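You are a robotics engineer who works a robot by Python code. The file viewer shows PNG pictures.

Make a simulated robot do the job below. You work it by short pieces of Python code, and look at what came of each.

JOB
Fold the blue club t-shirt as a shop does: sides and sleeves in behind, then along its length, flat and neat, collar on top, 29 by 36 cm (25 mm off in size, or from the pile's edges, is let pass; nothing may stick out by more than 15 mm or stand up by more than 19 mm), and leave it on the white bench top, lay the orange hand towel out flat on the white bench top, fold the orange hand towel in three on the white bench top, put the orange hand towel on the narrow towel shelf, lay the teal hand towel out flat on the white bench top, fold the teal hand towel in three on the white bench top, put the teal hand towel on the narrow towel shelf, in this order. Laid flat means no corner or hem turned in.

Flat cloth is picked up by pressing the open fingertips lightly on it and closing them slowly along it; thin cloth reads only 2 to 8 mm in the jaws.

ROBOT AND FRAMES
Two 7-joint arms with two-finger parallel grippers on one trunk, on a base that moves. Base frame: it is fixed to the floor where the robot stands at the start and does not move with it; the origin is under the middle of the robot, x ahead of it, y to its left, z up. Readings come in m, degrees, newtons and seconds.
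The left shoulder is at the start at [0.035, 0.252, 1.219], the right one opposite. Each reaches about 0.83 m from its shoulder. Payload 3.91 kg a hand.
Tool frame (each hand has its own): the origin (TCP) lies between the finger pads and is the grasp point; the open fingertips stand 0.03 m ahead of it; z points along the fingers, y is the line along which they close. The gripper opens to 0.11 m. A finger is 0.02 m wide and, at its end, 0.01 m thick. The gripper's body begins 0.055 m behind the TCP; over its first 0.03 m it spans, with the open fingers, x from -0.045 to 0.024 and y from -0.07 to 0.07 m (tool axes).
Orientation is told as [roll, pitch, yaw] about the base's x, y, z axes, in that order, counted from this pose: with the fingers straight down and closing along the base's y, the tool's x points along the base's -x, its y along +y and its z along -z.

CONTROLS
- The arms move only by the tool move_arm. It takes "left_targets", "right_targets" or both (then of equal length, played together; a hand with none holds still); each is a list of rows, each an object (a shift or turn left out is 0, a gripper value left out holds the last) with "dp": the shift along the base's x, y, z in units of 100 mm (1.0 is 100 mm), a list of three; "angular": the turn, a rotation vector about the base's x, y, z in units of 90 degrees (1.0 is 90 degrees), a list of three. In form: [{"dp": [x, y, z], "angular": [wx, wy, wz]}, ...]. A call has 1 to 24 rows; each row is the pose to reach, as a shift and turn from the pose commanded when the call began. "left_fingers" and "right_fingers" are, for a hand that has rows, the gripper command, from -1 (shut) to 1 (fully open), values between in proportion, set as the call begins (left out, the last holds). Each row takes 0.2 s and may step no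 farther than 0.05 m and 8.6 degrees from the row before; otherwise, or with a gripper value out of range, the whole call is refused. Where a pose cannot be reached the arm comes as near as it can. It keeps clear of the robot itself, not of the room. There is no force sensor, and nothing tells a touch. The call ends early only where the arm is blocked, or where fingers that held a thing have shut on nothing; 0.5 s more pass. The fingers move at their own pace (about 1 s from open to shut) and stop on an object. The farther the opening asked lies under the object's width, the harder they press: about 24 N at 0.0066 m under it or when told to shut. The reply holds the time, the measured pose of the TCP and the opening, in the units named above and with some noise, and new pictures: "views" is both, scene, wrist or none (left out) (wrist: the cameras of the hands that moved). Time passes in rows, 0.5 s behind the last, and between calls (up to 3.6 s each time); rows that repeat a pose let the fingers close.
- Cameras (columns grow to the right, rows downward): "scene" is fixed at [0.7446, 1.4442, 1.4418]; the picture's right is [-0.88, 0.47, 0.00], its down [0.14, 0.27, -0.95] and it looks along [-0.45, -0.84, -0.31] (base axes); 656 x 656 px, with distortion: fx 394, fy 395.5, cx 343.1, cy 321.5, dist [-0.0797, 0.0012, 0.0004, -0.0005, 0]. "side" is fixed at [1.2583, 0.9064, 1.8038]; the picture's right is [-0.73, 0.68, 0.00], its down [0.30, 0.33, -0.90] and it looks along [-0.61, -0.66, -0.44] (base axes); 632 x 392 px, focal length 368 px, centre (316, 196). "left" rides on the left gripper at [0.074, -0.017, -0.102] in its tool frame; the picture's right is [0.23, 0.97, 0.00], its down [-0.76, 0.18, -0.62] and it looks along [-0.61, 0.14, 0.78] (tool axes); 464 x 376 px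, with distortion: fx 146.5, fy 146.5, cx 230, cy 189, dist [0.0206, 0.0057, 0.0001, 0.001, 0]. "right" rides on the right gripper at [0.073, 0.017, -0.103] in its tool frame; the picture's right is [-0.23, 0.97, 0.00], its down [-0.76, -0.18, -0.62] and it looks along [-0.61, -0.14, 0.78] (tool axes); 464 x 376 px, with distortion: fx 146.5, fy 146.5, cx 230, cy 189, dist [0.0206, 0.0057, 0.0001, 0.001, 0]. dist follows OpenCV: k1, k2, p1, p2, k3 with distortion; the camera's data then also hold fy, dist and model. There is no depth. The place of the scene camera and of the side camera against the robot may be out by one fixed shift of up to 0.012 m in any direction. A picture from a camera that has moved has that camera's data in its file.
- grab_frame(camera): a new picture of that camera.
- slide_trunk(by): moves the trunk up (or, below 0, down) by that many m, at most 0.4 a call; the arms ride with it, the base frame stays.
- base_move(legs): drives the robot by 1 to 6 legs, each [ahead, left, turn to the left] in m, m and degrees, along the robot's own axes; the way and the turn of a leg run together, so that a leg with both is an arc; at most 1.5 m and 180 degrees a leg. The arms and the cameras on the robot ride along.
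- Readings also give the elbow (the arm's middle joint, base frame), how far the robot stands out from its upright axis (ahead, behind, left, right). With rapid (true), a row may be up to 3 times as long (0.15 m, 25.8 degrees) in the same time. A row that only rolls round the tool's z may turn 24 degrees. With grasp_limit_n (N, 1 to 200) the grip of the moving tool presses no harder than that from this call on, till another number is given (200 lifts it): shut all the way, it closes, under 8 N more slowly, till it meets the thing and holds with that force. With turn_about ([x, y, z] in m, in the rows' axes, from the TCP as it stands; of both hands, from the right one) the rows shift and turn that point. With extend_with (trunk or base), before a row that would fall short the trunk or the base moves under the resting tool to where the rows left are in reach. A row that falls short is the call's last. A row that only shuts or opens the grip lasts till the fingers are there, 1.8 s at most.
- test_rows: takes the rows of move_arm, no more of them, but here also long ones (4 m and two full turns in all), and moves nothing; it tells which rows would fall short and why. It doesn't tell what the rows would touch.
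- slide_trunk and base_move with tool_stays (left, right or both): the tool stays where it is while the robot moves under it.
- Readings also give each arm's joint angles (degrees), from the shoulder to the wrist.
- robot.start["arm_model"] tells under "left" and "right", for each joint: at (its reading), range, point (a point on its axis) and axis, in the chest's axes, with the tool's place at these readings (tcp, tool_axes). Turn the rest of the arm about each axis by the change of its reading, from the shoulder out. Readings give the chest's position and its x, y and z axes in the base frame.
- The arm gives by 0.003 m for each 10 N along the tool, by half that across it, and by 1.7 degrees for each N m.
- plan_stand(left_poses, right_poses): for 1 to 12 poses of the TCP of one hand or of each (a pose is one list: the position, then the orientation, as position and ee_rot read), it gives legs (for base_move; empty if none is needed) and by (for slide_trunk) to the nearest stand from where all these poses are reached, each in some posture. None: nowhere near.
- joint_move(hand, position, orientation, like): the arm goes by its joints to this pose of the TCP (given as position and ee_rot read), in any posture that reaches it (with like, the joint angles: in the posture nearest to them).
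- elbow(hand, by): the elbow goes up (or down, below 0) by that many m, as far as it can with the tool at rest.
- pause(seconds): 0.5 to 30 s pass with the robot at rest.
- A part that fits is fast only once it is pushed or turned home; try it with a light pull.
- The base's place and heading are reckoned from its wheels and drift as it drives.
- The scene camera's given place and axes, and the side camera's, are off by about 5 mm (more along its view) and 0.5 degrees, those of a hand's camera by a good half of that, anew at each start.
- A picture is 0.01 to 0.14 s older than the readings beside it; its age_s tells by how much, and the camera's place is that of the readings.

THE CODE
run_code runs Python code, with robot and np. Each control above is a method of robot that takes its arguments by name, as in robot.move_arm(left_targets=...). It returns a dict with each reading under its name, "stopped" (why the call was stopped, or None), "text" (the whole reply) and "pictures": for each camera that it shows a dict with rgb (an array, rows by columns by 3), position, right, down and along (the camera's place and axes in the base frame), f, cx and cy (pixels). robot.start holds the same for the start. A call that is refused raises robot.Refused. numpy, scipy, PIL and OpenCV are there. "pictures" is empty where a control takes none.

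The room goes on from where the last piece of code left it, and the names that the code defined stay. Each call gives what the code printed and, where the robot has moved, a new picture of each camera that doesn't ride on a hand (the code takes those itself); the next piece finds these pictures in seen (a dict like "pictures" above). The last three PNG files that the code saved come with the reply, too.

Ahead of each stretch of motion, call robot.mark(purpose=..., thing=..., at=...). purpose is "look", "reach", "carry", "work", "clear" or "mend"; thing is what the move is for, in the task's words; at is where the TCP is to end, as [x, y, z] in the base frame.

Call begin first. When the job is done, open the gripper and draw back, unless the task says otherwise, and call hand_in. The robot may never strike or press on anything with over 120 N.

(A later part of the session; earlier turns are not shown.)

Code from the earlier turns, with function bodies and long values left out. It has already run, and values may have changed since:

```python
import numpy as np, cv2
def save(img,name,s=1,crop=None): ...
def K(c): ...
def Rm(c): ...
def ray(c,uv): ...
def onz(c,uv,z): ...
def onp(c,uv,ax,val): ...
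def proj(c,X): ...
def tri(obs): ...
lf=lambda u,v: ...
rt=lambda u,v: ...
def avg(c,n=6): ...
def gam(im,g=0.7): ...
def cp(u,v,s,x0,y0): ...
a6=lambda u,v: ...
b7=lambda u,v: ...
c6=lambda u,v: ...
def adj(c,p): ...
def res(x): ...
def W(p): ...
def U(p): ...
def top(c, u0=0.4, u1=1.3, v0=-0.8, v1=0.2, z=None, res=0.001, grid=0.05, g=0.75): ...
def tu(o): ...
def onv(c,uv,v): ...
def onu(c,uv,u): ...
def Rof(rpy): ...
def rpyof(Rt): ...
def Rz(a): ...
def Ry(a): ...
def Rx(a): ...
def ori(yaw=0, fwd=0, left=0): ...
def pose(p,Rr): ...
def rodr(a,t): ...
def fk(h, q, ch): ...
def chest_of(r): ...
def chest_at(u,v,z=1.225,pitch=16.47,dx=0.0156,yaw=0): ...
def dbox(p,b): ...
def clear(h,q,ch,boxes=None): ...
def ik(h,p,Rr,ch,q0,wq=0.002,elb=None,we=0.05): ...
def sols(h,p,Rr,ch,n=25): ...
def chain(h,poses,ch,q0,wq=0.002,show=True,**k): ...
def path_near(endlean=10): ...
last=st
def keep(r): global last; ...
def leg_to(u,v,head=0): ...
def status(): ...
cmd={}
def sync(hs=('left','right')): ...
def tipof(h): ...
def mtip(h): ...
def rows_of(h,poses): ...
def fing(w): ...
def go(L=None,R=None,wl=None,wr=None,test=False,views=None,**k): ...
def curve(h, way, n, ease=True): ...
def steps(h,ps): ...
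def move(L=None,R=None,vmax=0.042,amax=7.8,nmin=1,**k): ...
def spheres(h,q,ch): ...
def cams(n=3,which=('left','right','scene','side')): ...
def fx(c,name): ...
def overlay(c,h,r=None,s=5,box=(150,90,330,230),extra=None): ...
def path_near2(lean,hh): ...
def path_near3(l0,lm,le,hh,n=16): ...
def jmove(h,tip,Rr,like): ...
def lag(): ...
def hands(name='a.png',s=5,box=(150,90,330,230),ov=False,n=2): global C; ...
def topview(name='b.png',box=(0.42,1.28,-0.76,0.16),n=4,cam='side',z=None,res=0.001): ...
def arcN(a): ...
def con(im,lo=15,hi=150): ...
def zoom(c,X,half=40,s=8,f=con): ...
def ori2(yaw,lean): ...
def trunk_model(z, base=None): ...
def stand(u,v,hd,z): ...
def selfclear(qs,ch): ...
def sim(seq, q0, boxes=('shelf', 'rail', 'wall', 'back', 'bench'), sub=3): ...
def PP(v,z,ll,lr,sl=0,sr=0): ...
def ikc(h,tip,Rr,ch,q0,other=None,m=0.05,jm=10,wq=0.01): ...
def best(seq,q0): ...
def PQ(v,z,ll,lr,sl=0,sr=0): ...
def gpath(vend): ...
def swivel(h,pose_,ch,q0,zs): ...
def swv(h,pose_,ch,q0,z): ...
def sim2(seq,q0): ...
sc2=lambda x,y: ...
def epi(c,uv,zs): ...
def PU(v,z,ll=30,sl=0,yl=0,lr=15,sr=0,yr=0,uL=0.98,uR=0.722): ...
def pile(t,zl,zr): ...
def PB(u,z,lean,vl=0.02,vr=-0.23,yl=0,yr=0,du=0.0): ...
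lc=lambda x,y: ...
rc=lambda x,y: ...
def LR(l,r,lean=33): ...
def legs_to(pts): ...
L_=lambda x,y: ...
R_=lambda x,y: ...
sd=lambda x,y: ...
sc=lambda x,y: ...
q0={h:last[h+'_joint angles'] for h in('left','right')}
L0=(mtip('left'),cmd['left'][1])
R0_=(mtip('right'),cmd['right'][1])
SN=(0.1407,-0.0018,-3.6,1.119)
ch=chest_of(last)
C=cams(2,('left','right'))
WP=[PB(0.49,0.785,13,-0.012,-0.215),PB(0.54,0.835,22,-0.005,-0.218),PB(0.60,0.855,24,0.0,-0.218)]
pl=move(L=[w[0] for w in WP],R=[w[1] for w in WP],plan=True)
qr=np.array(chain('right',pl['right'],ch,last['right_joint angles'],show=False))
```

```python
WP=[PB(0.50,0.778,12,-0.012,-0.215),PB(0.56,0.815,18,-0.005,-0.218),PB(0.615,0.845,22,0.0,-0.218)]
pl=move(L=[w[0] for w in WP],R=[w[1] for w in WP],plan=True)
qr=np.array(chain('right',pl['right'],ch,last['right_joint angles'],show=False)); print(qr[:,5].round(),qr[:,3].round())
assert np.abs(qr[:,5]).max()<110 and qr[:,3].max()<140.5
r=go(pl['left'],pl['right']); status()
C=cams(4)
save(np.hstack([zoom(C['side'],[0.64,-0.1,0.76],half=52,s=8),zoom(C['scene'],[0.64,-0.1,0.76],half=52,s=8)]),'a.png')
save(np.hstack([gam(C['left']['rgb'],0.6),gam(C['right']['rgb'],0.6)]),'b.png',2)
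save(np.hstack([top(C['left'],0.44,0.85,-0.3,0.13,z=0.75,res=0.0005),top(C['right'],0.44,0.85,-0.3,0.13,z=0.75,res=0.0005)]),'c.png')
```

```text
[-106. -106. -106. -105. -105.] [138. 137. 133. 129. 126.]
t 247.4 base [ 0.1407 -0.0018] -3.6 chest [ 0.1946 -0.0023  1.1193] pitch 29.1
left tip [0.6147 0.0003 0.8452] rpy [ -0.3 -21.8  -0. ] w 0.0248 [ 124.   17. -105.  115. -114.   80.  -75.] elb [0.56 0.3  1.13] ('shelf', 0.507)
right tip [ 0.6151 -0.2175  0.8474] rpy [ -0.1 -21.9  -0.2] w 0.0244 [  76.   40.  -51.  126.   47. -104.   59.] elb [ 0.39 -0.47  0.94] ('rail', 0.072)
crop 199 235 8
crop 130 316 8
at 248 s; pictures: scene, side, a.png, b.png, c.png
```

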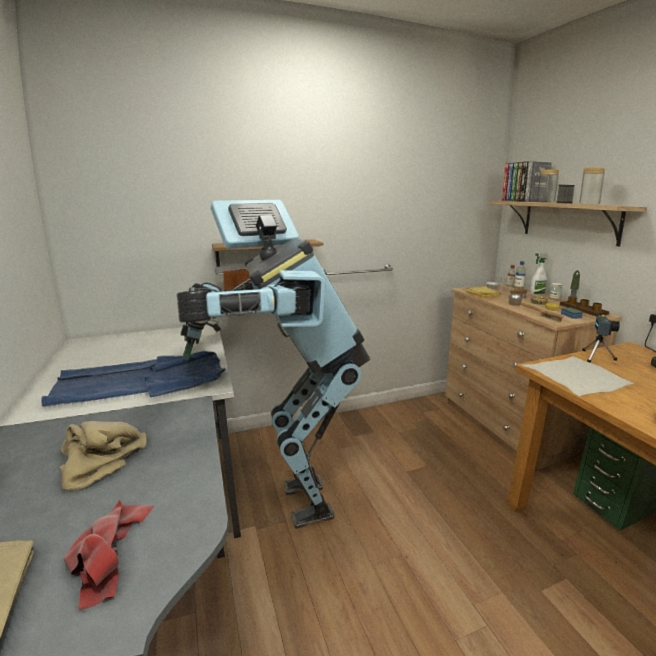

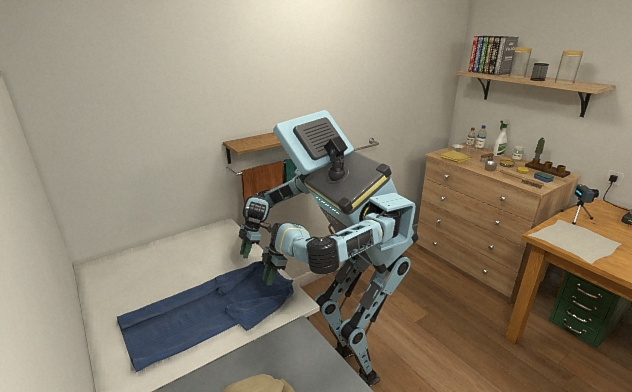

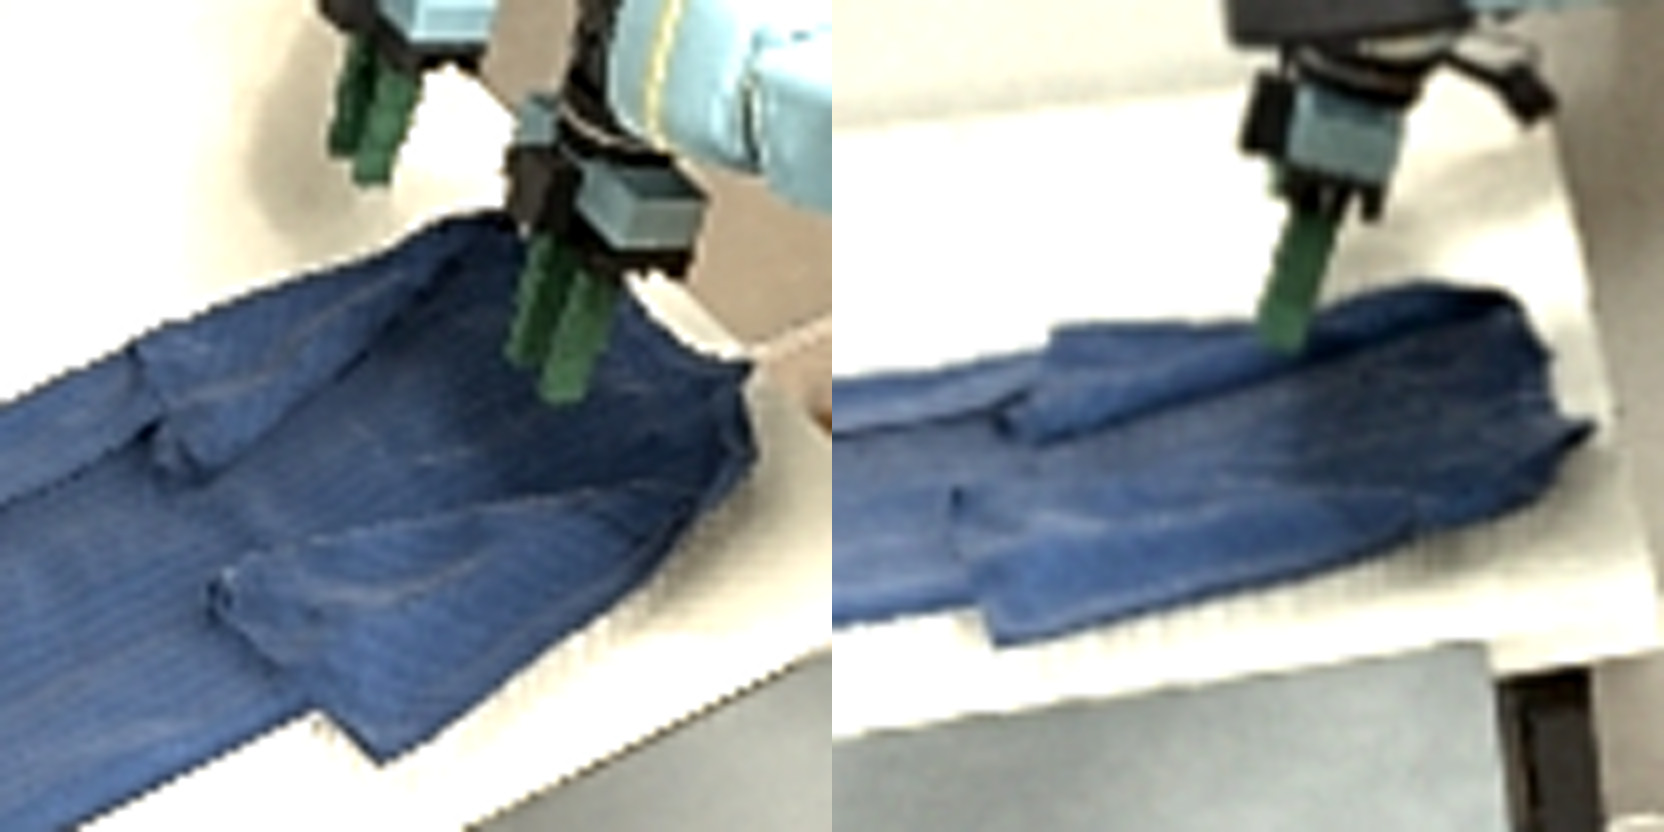

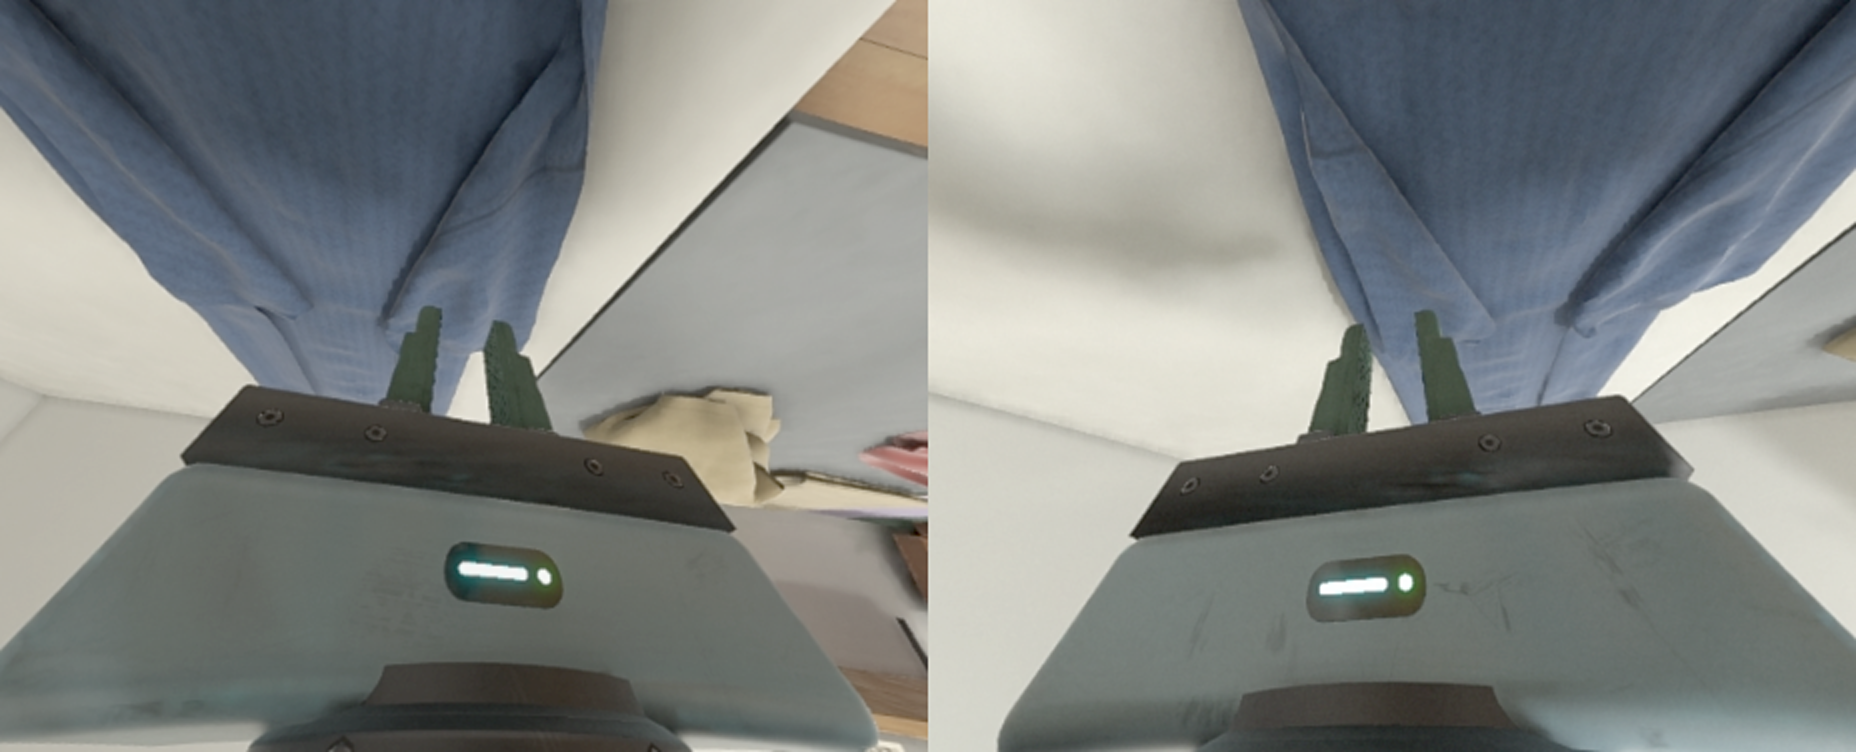

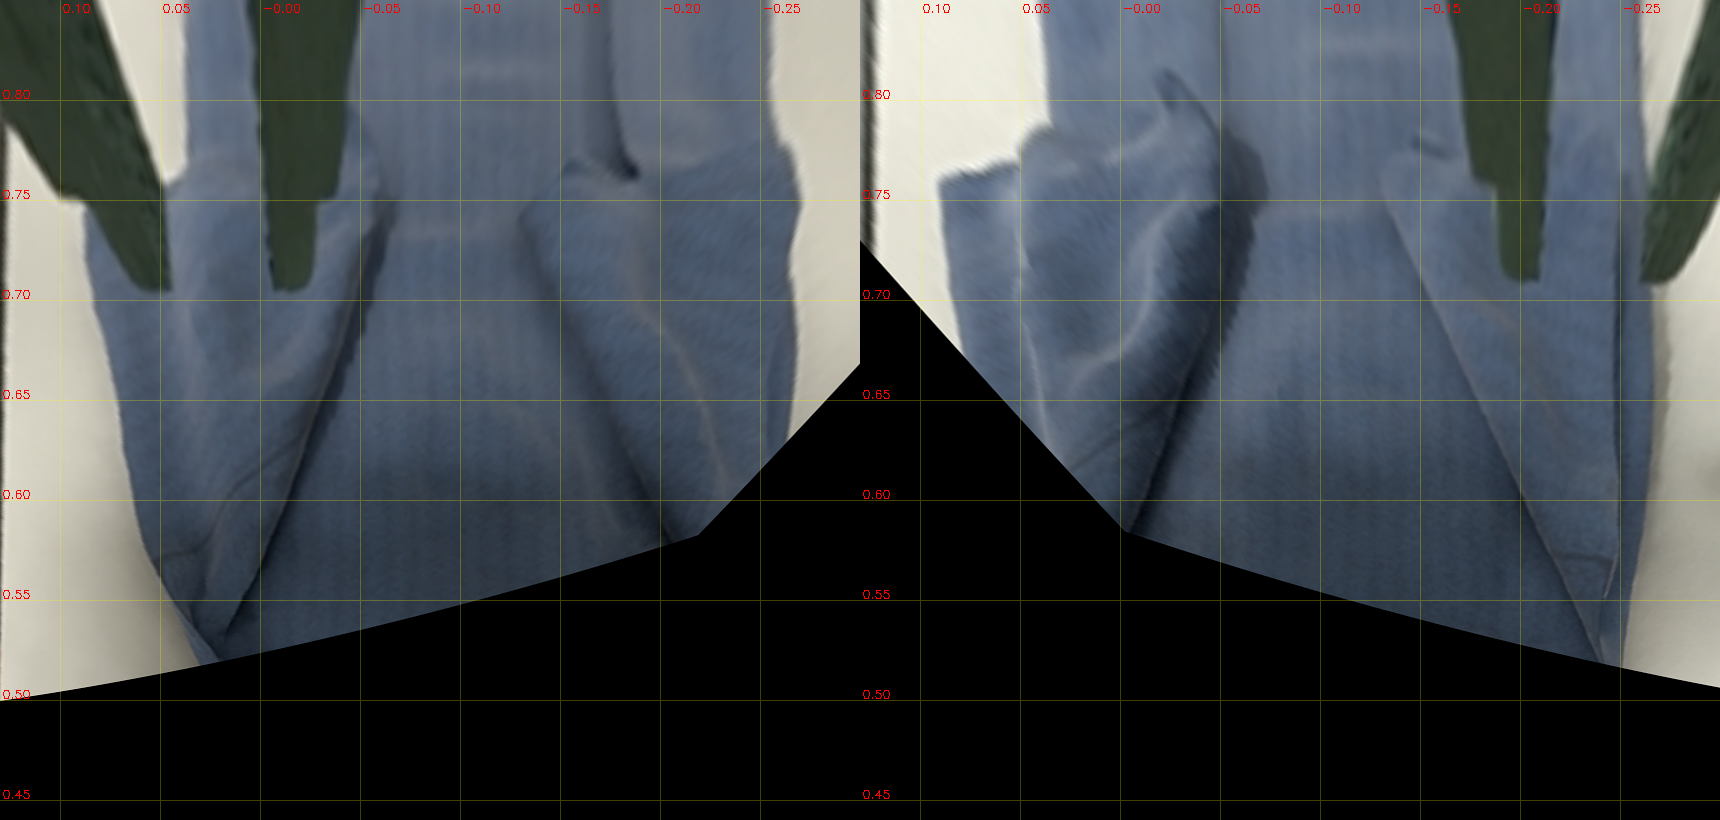

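```python
Lp=([0.72,0.11,0.83],ori2(-10,18)); Rp=([0.728,-0.152,0.792],ori2(25,16))
pl=move(L=[Lp],R=[([0.68,-0.18,0.83],ori2(14,20)),Rp],plan=True)
qr=np.array(chain('right',pl['right'],ch,last['right_joint angles'],show=False)); ql=np.array(chain('left',pl['left'],ch,last['left_joint angles'],show=False)); print(qr[:,5].round(),qr[-1].round(),ql[-1].round(),selfclear({'right':qr[-1],'left':ql[-1]},ch))
assert np.abs(qr[:,5]).max()<110
r=go(pl['left'],pl['right'],wl=0.04,wr=0.04); status()
C=cams(4)
save(np.hstack([zoom(C['side'],[0.72,-0.1,0.76],half=40,s=10),zoom(C['scene'],[0.72,-0.1,0.76],half=40,s=10)]),'a.png')
save(np.hstack([gam(C['left']['rgb'],0.6),gam(C['right']['rgb'],0.6)]),'b.png',2)
save(np.hstack([top(C['left'],0.6,0.85,-0.25,0.13,z=0.745,res=0.0005),top(C['right'],0.6,0.85,-0.3,0.08,z=0.755,res=0.0005)]),'c.png')
```

```text
[-101.  -98.  -94.  -91.  -89.] [ 85.  25. -58.  90.  52. -89.  23.] [ 123.   34. -108.  102. -107.   66. -113.] {'rchest': 0.113, 'rhead': 0.181, 'lchest': 0.125, 'lhead': 0.135, 'arms': 0.121}
t 249.1 base [ 0.1407 -0.0018] -3.6 chest [ 0.1946 -0.0022  1.1195] pitch 29.0
left tip [0.7199 0.1103 0.8302] rpy [  0.1 -18.  -10.1] w 0.04 [ 124.   34. -108.  102. -107.   66. -113.] elb [0.53 0.39 1.12] ('back', 0.508)
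right tip [ 0.7278 -0.151   0.7926] rpy [ -0.3 -16.   25.2] w 0.0396 [ 84.  24. -58.  90.  51. -89.  23.] elb [ 0.45 -0.39  0.94] ('rail', 0.151)
crop 194 254 10
crop 122 330 10
at 249 s; pictures: scene, side, a.png, b.png, c.png
```

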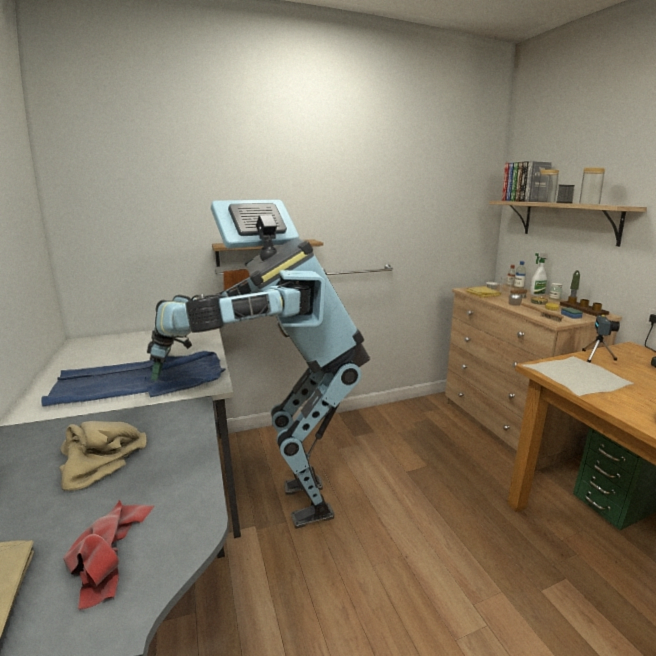

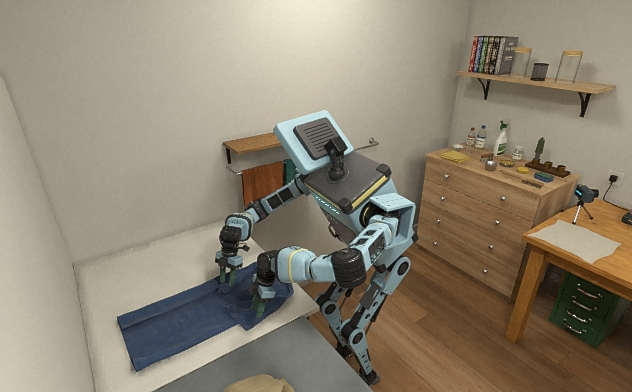

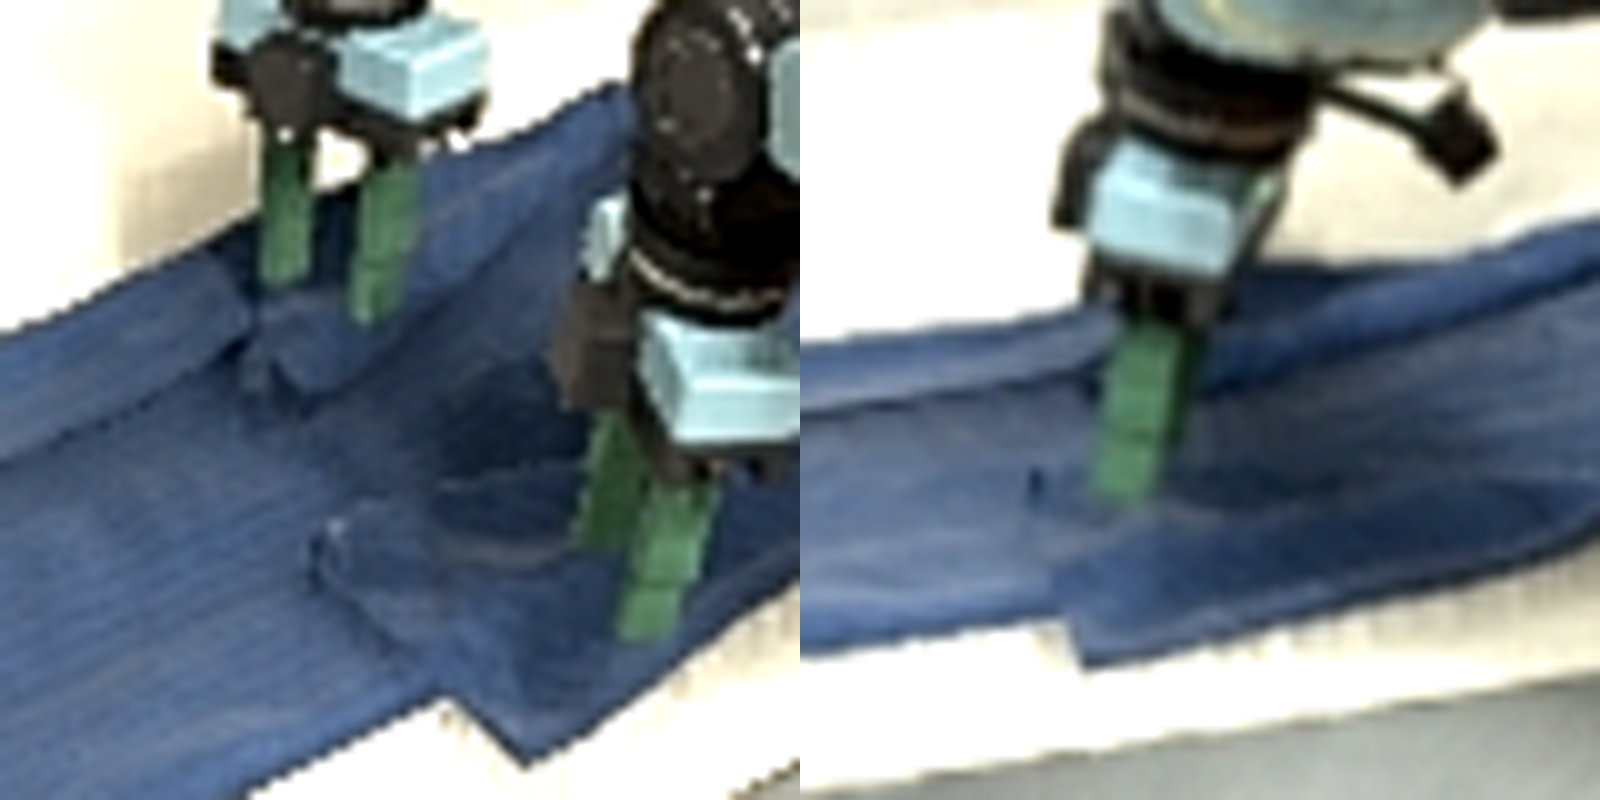

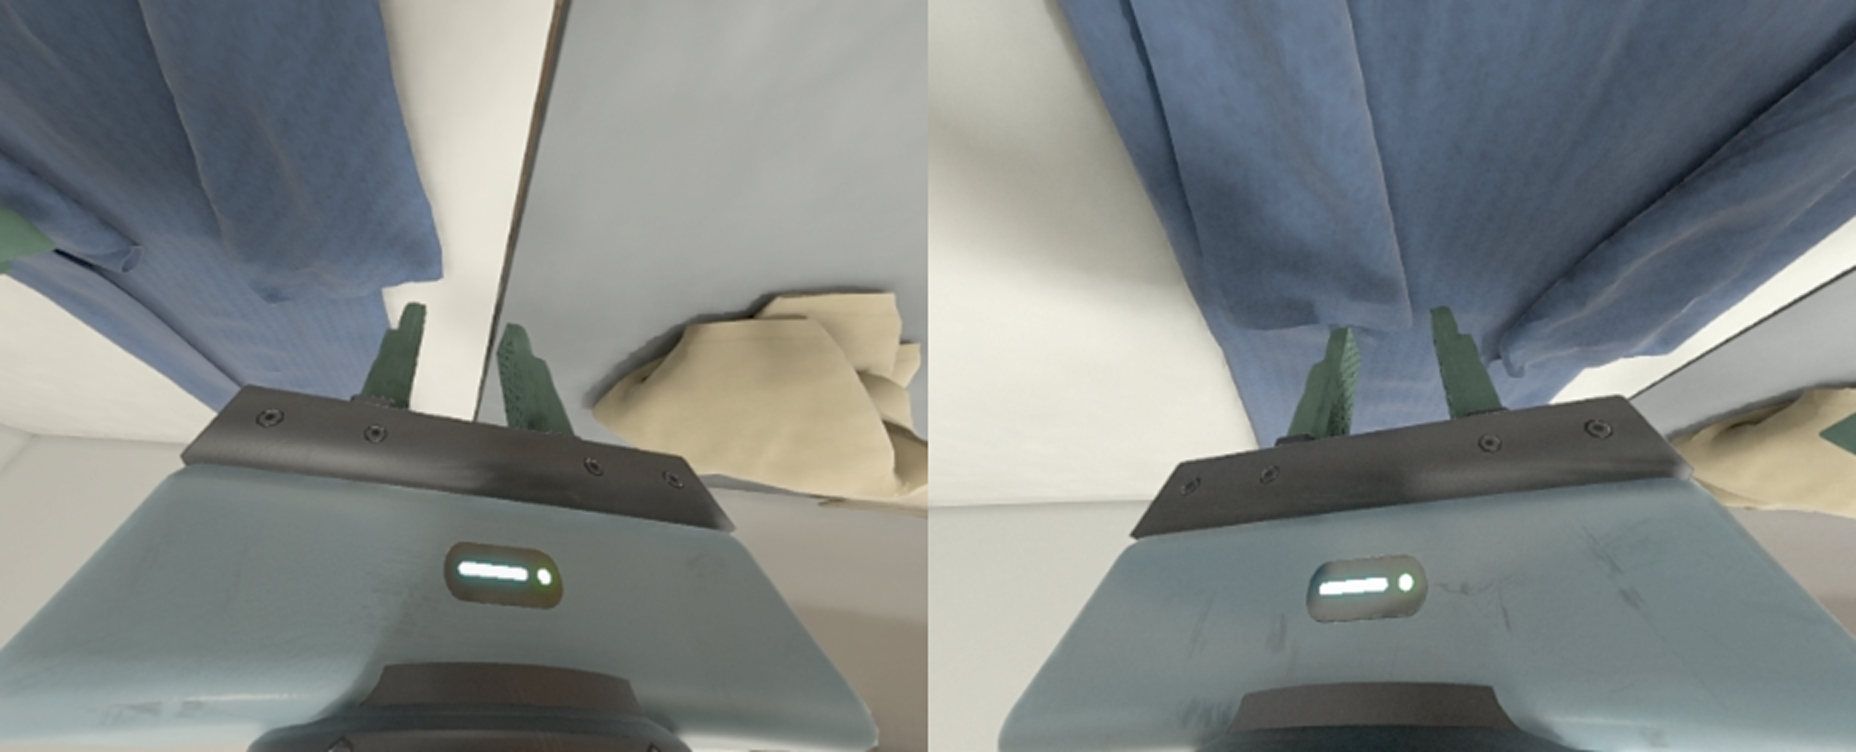

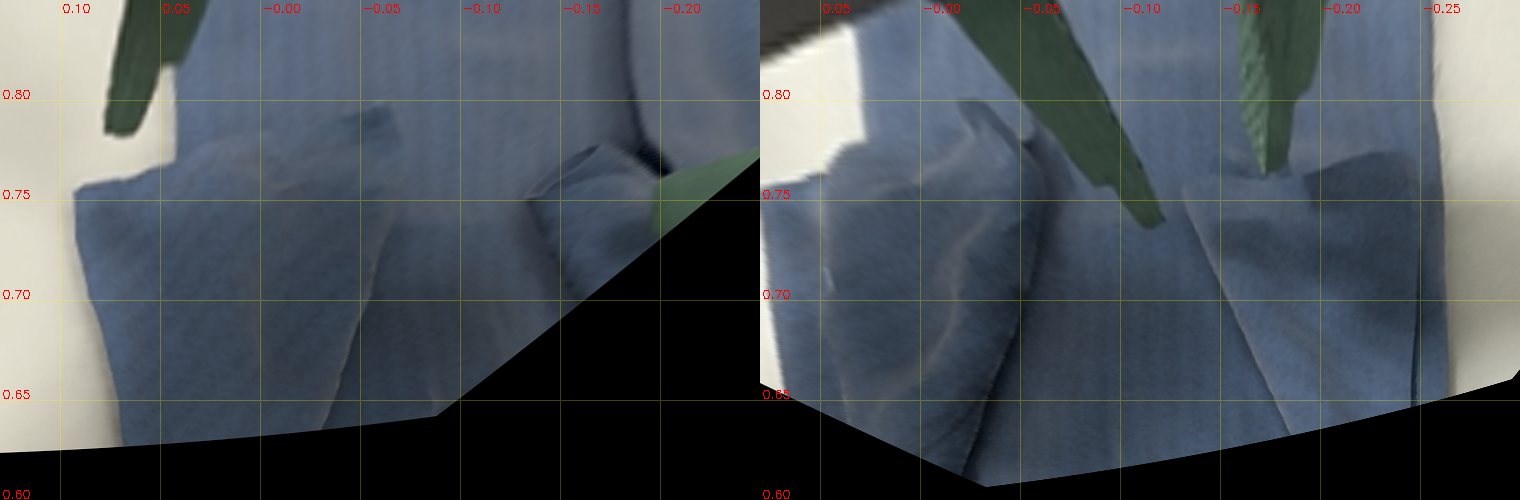

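```python
L_=lambda x,y:(C['left'],lf(x,y)); R_=lambda x,y:(C['right'],rt(x,y))
sd=lambda x,y:(C['side'],cp(x,y,10,194,254))
for n,o in dict(a=[R_(1410,329),L_(141,246)],b=[R_(1410,329),sd(318,400)],c=[R_(1410,329),L_(122,270)],left=[L_(442,278),sd(530,768)]).items(): print(n,*tu(o))
for z in(0.752,0.76): print(z,[U(onz(*R_(x,y),z)).round(3) for x,y in((1410,329),(1400,280),(1385,210))])
print('left sleeve edge',[U(onz(*L_(x,y),0.741)).round(3) for x,y in((442,278),(440,245),(418,200),(400,140),(395,288))])
save(np.hstack([cv2.resize(gam(C['left']['rgb'],0.55)[95:165,10:100],None,fx=9,fy=9,interpolation=cv2.INTER_CUBIC),cv2.resize(gam(C['right']['rgb'],0.55)[115:185,185:275],None,fx=9,fy=9,interpolation=cv2.INTER_CUBIC)]),'a.png')
```

```text
a [ 0.7541 -0.1301  0.751 ] [0.006, 0.006]
b [ 0.7491 -0.1308  0.7605] [0.004, 0.004]
c [ 0.7531 -0.1338  0.7658] [0.0033, 0.0033]
left [0.7554 0.0923 0.7452] [0.0007, 0.0007]
0.752 [array([ 0.761, -0.13 ,  0.752]), array([ 0.724, -0.146,  0.752]), array([ 0.688, -0.162,  0.752])]
0.76 [array([ 0.754, -0.132,  0.76 ]), array([ 0.719, -0.148,  0.76 ]), array([ 0.684, -0.163,  0.76 ])]
left sleeve edge [array([0.758, 0.092, 0.741]), array([0.73 , 0.091, 0.741]), array([0.701, 0.078, 0.741]), array([0.672, 0.07 , 0.741]), array([0.772, 0.053, 0.741])]
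at 249 s; pictures: a.png
```

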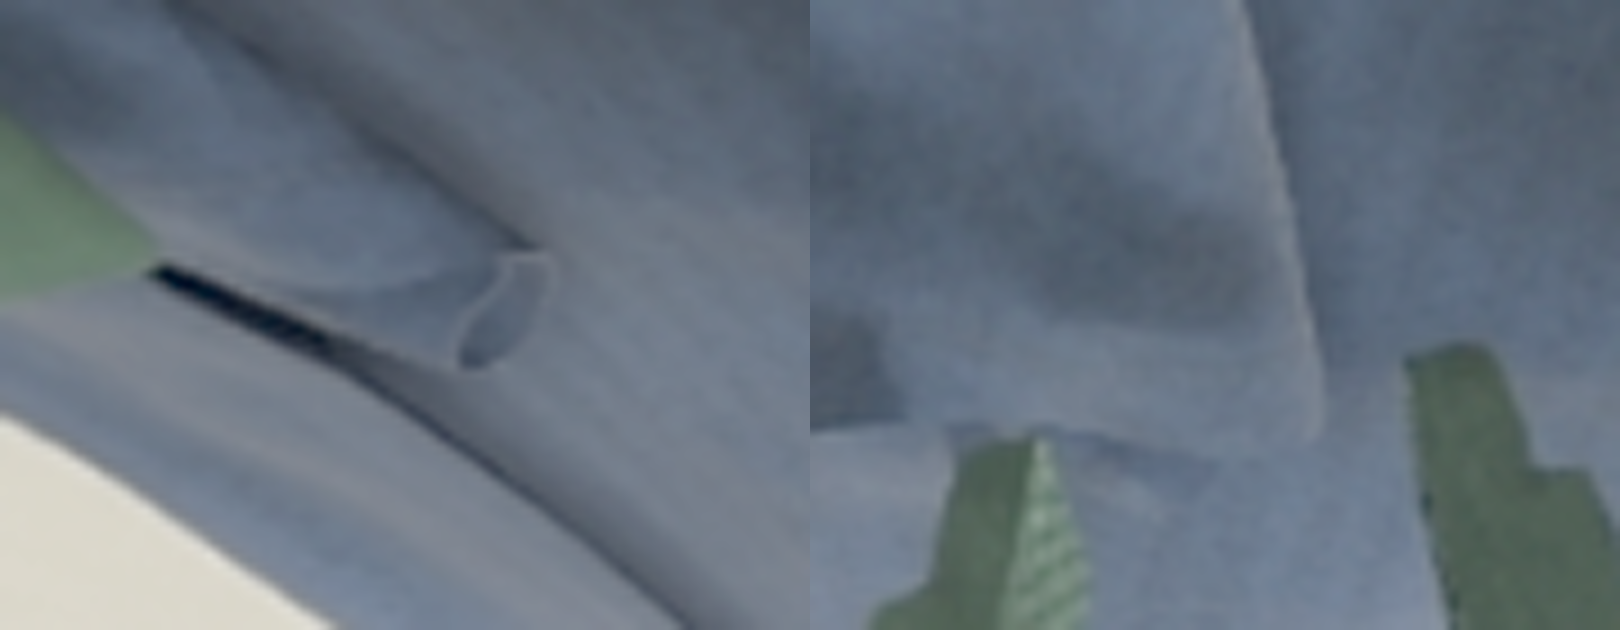

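```python
robot.mark(purpose='mend',thing='blue club t-shirt (spread the right sleeve flat)',at=list(W([0.635,-0.04,0.785])))
OR=Rz(25)@ori(0,8,-22); n=np.array([-0.4226,0.9063,0]); e=np.array([0.737,-0.140,0])
p=e-0.008*n
Lp=([0.725,0.15,0.83],ori2(-10,18))
pl=move(L=[Lp],R=[([*(p+0.004*n)[:2],0.775],OR),([*p[:2],0.7535],OR)],plan=True,vmax=0.02)
qr=np.array(chain('right',pl['right'],ch,last['right_joint angles'],show=False)); print(qr[:,5].round(),qr[-1].round())
assert np.abs(qr[:,5]).max()<110
r=go(pl['left'],pl['right'],wr=0.028); lag()
C=cams(2,('left','right')); im1=cv2.resize(gam(C['right']['rgb'],0.55)[90:220,160:320],None,fx=5,fy=5,interpolation=cv2.INTER_CUBIC)
r=go(None,[([*p[:2],0.7535],OR)],wr=0.0); lag()
r=move(R=[([*(p+0.012*n)[:2],0.778],OR)],vmax=0.02); lag()
C=cams(2); im2=cv2.resize(gam(C['right']['rgb'],0.55)[90:220,160:320],None,fx=5,fy=5,interpolation=cv2.INTER_CUBIC)
save(np.hstack([im1,im2]),'b.png')
save(np.hstack([zoom(C['side'],[0.72,-0.1,0.76],half=40,s=10),cv2.resize(gam(C['left']['rgb'],0.55)[60:160,0:100],None,fx=8,fy=8,interpolation=cv2.INTER_CUBIC)]),'a.png')
```

```text
[-91. -93. -95. -97. -99. -99. -97.] [ 89.  14. -72.  78.  36. -97.  27.]
l cmd [0.725 0.15  0.83 ] meas [0.7246 0.1502 0.8302] w 0.0400 | r cmd [ 0.7404 -0.1473  0.7535] meas [ 0.7403 -0.1468  0.754 ] w 0.0274
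l cmd [0.725 0.15  0.83 ] meas [0.7248 0.15   0.8301] w 0.0400 | r cmd [ 0.7404 -0.1473  0.7535] meas [ 0.7403 -0.1468  0.7534] w 0.0052
l cmd [0.725 0.15  0.83 ] meas [0.7247 0.1501 0.8301] w 0.0400 | r cmd [ 0.7353 -0.1364  0.778 ] meas [ 0.7347 -0.1357  0.7779] w 0.0052
crop 194 254 10
at 257 s; pictures: scene, side, b.png, a.png
```

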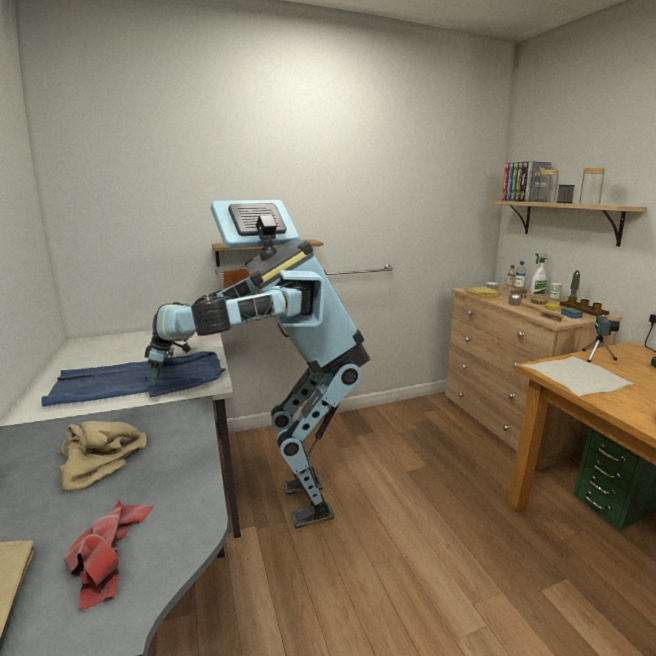

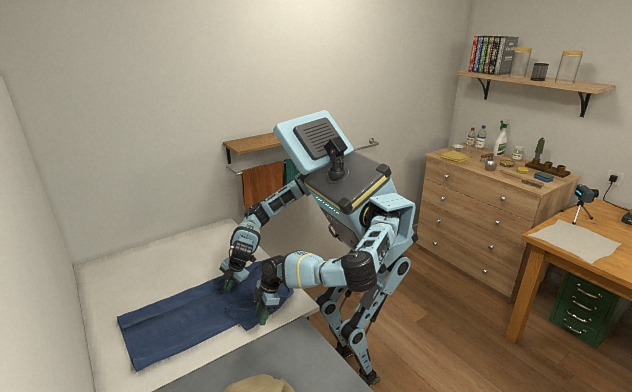

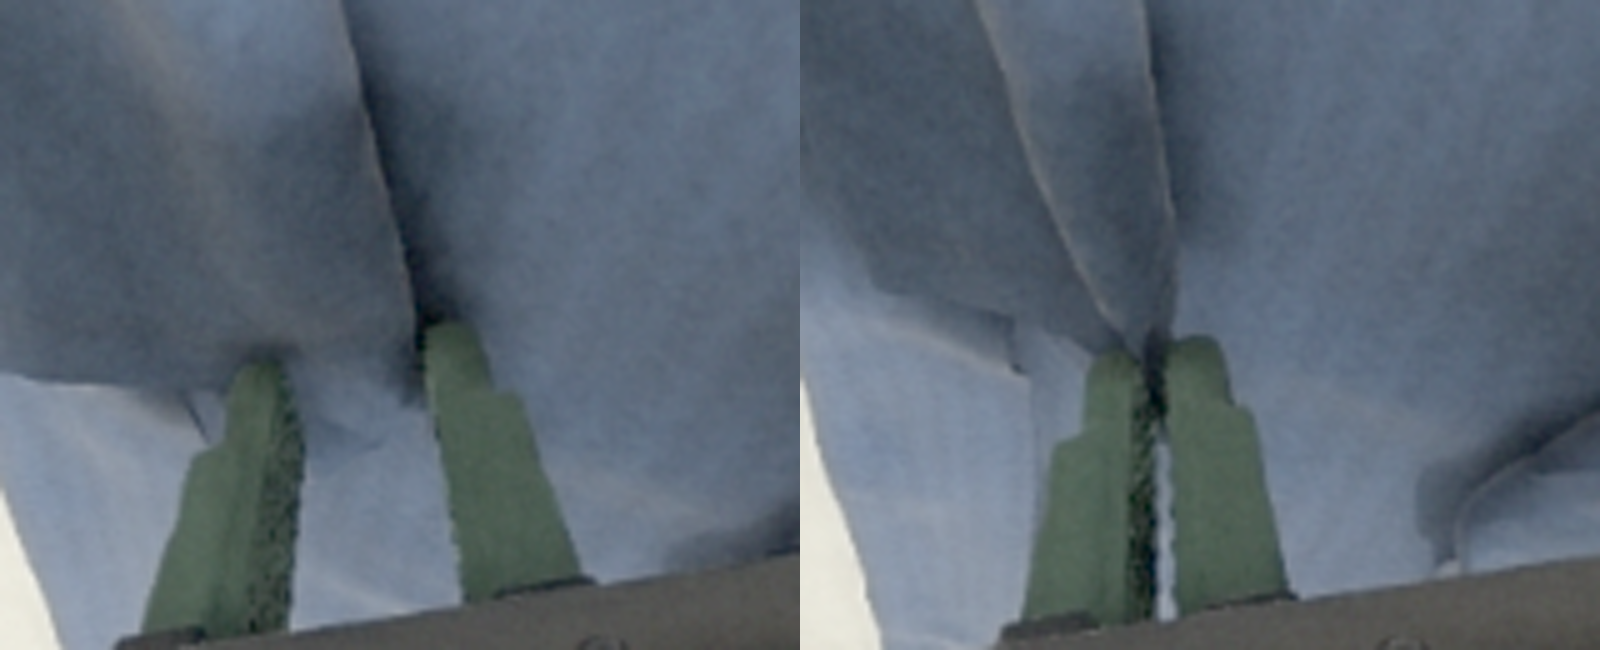

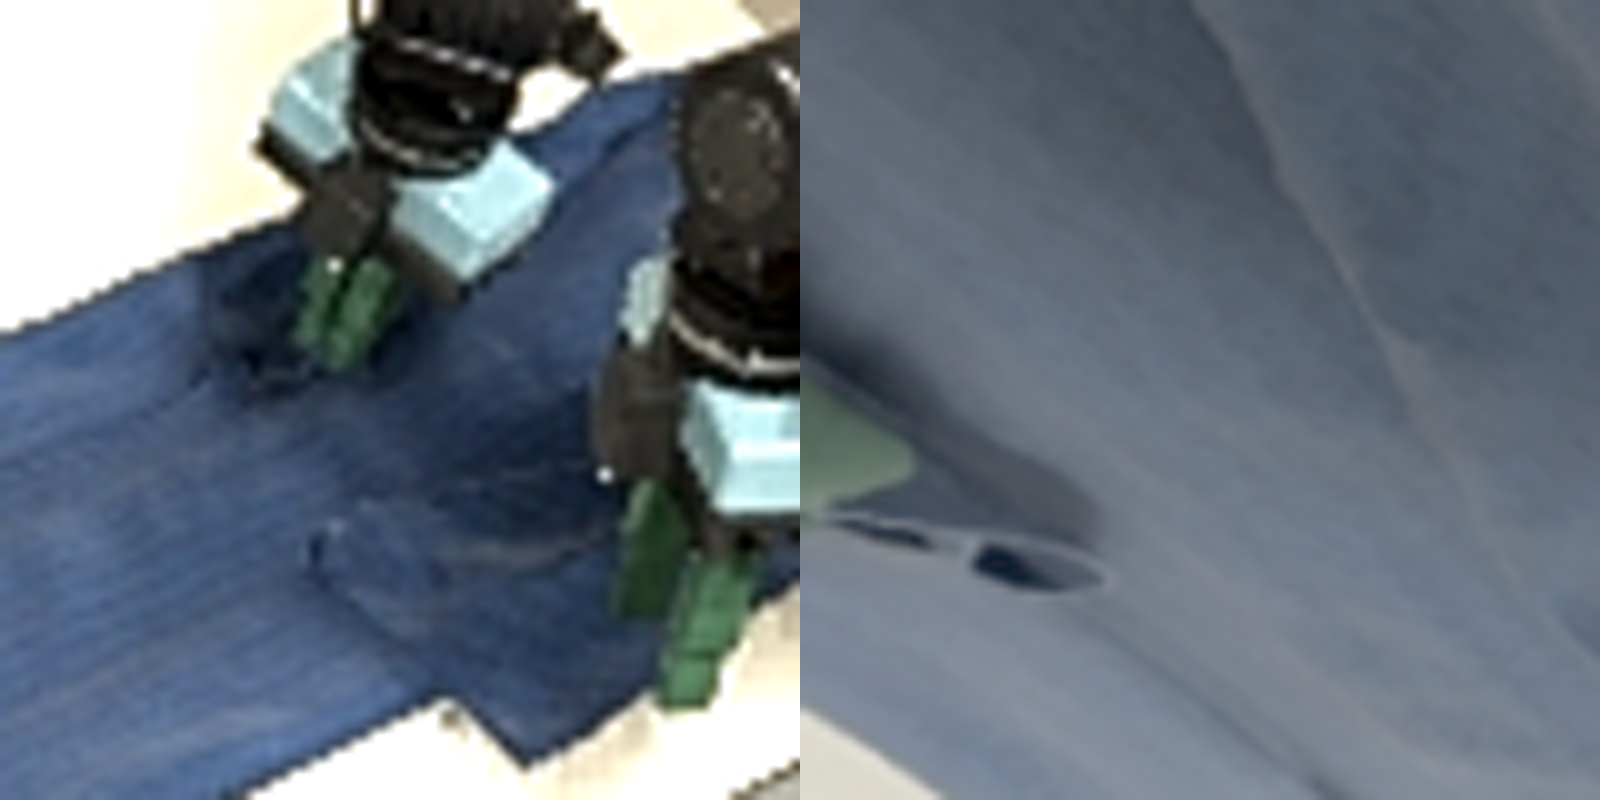

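```python
ap=np.array([0.522,-0.245]); Rr=0.238
def arc(a,z,tilt): return ([*(ap+Rr*np.array([np.cos(np.radians(a)),np.sin(np.radians(a))])),z],Rz(a)@ori(0,8,tilt))
pl=move(R=[arc(36,0.786,-17),arc(47,0.78,-10),arc(56,0.764,-5)],plan=True,vmax=0.025)
qr=np.array(chain('right',pl['right'],ch,last['right_joint angles'],show=False)); print(qr[:,5].round(),qr[-1].round(),selfclear({'right':qr[-1],'left':last['left_joint angles']},ch))
assert np.abs(qr[:,5]).max()<110
r=go(None,pl['right']); lag()
C=cams(3)
save(np.hstack([zoom(C['side'],[0.68,-0.1,0.76],half=50,s=8),zoom(C['scene'],[0.68,-0.1,0.76],half=50,s=8)]),'a.png')
save(np.hstack([gam(C['left']['rgb'],0.6),gam(C['right']['rgb'],0.6)]),'b.png',2)
```

```text
[-100.  -99.  -98.  -96.  -95.  -94.] [ 86.  15. -70.  93.  52. -94.   8.] {'rchest': 0.088, 'rhead': 0.159, 'lchest': 0.14, 'lhead': 0.15, 'arms': 0.097}
l cmd [0.725 0.15  0.83 ] meas [0.7249 0.15   0.8302] w 0.0400 | r cmd [ 0.6551 -0.0477  0.764 ] meas [ 0.6547 -0.0473  0.7644] w 0.0052
crop 192 240 8
crop 122 319 8
at 259 s; pictures: scene, side, a.png, b.png
```

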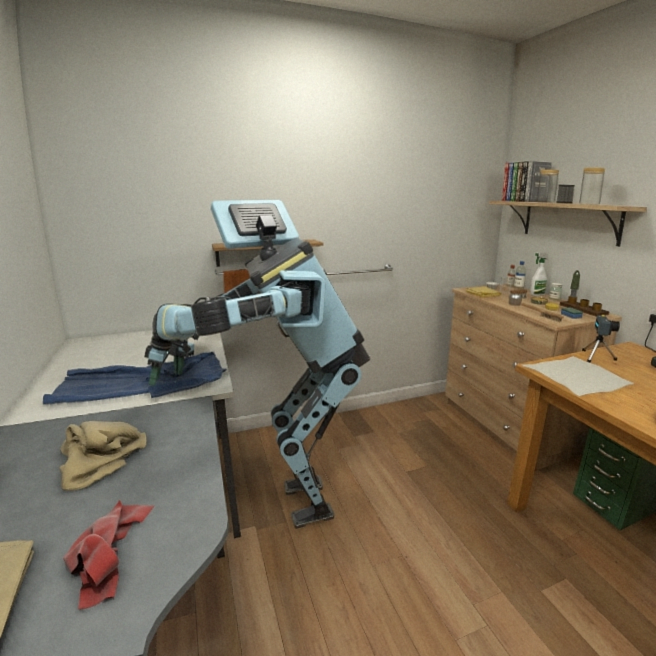

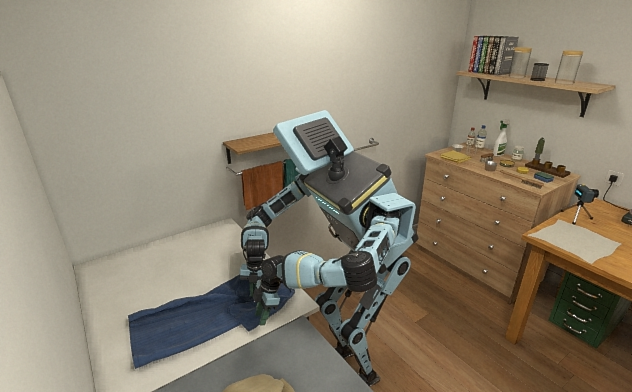

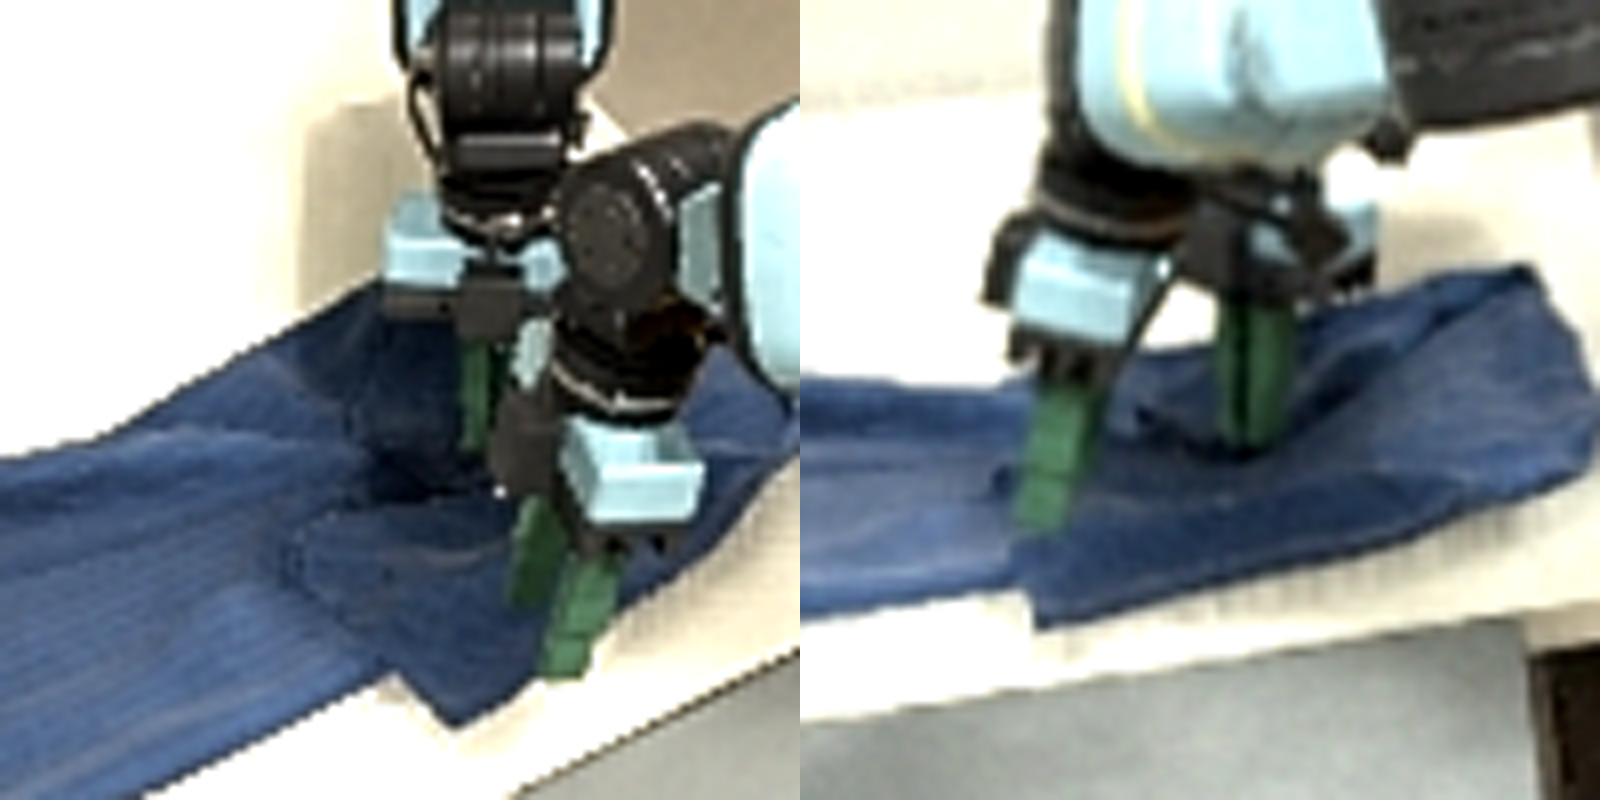

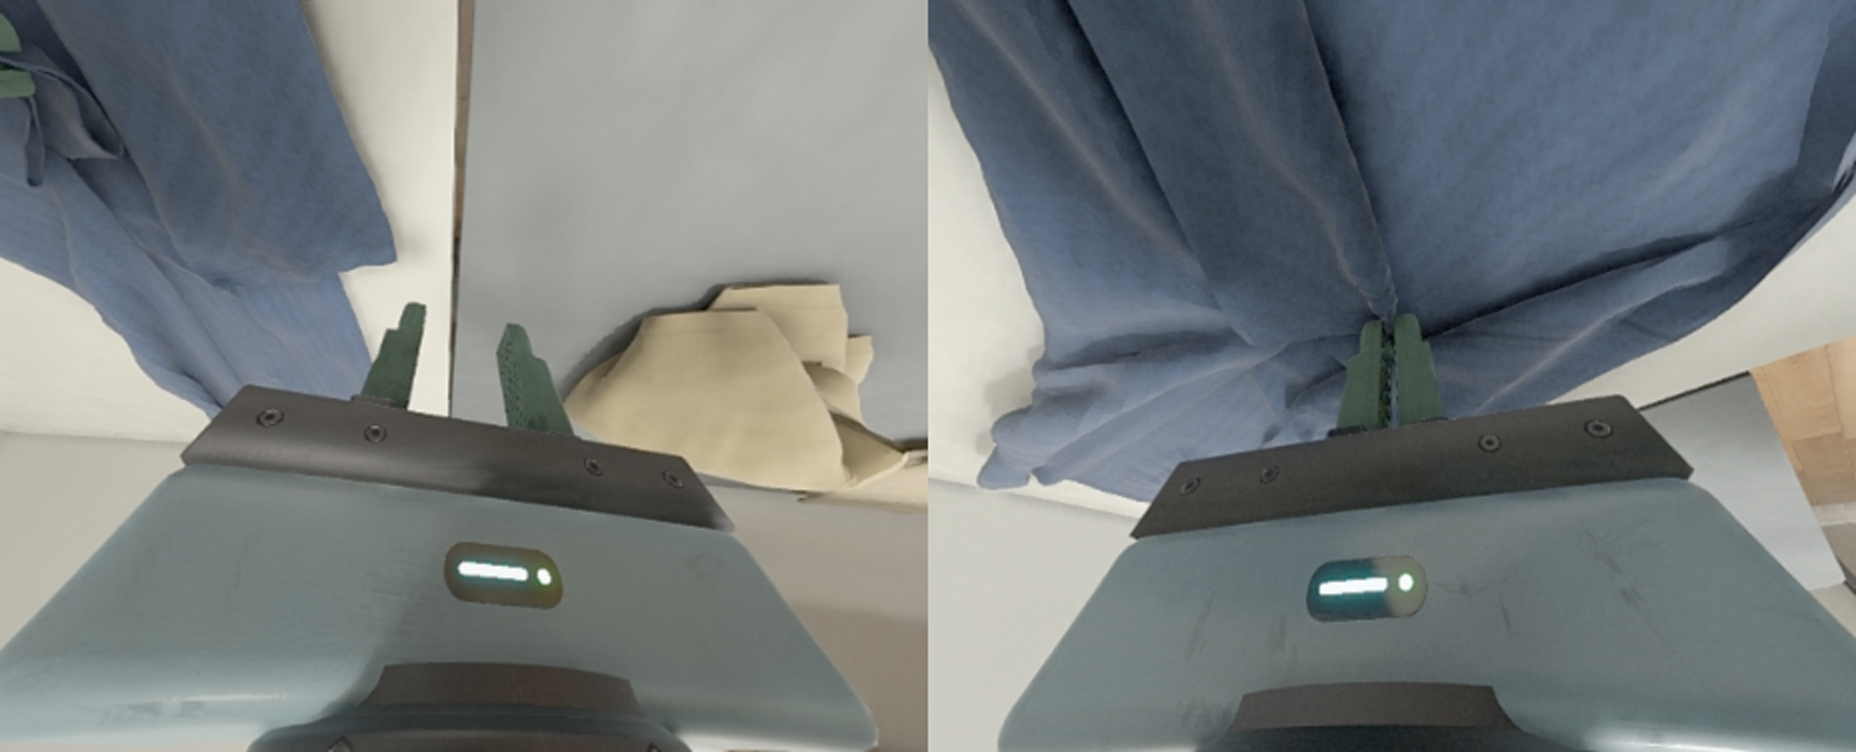

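```python
save(top(C['side'],0.42,1.25,-0.40,0.16,z=0.748,res=0.0007),'c.png')
save(cv2.resize(gam(C['left']['rgb'],0.55)[0:150,0:150],None,fx=7,fy=7,interpolation=cv2.INTER_CUBIC),'a.png')
save(top(C['right'],0.42,1.0,-0.36,0.14,z=0.748,res=0.0006),'b.png')
```

```text
at 259 s; pictures: c.png, a.png, b.png
```

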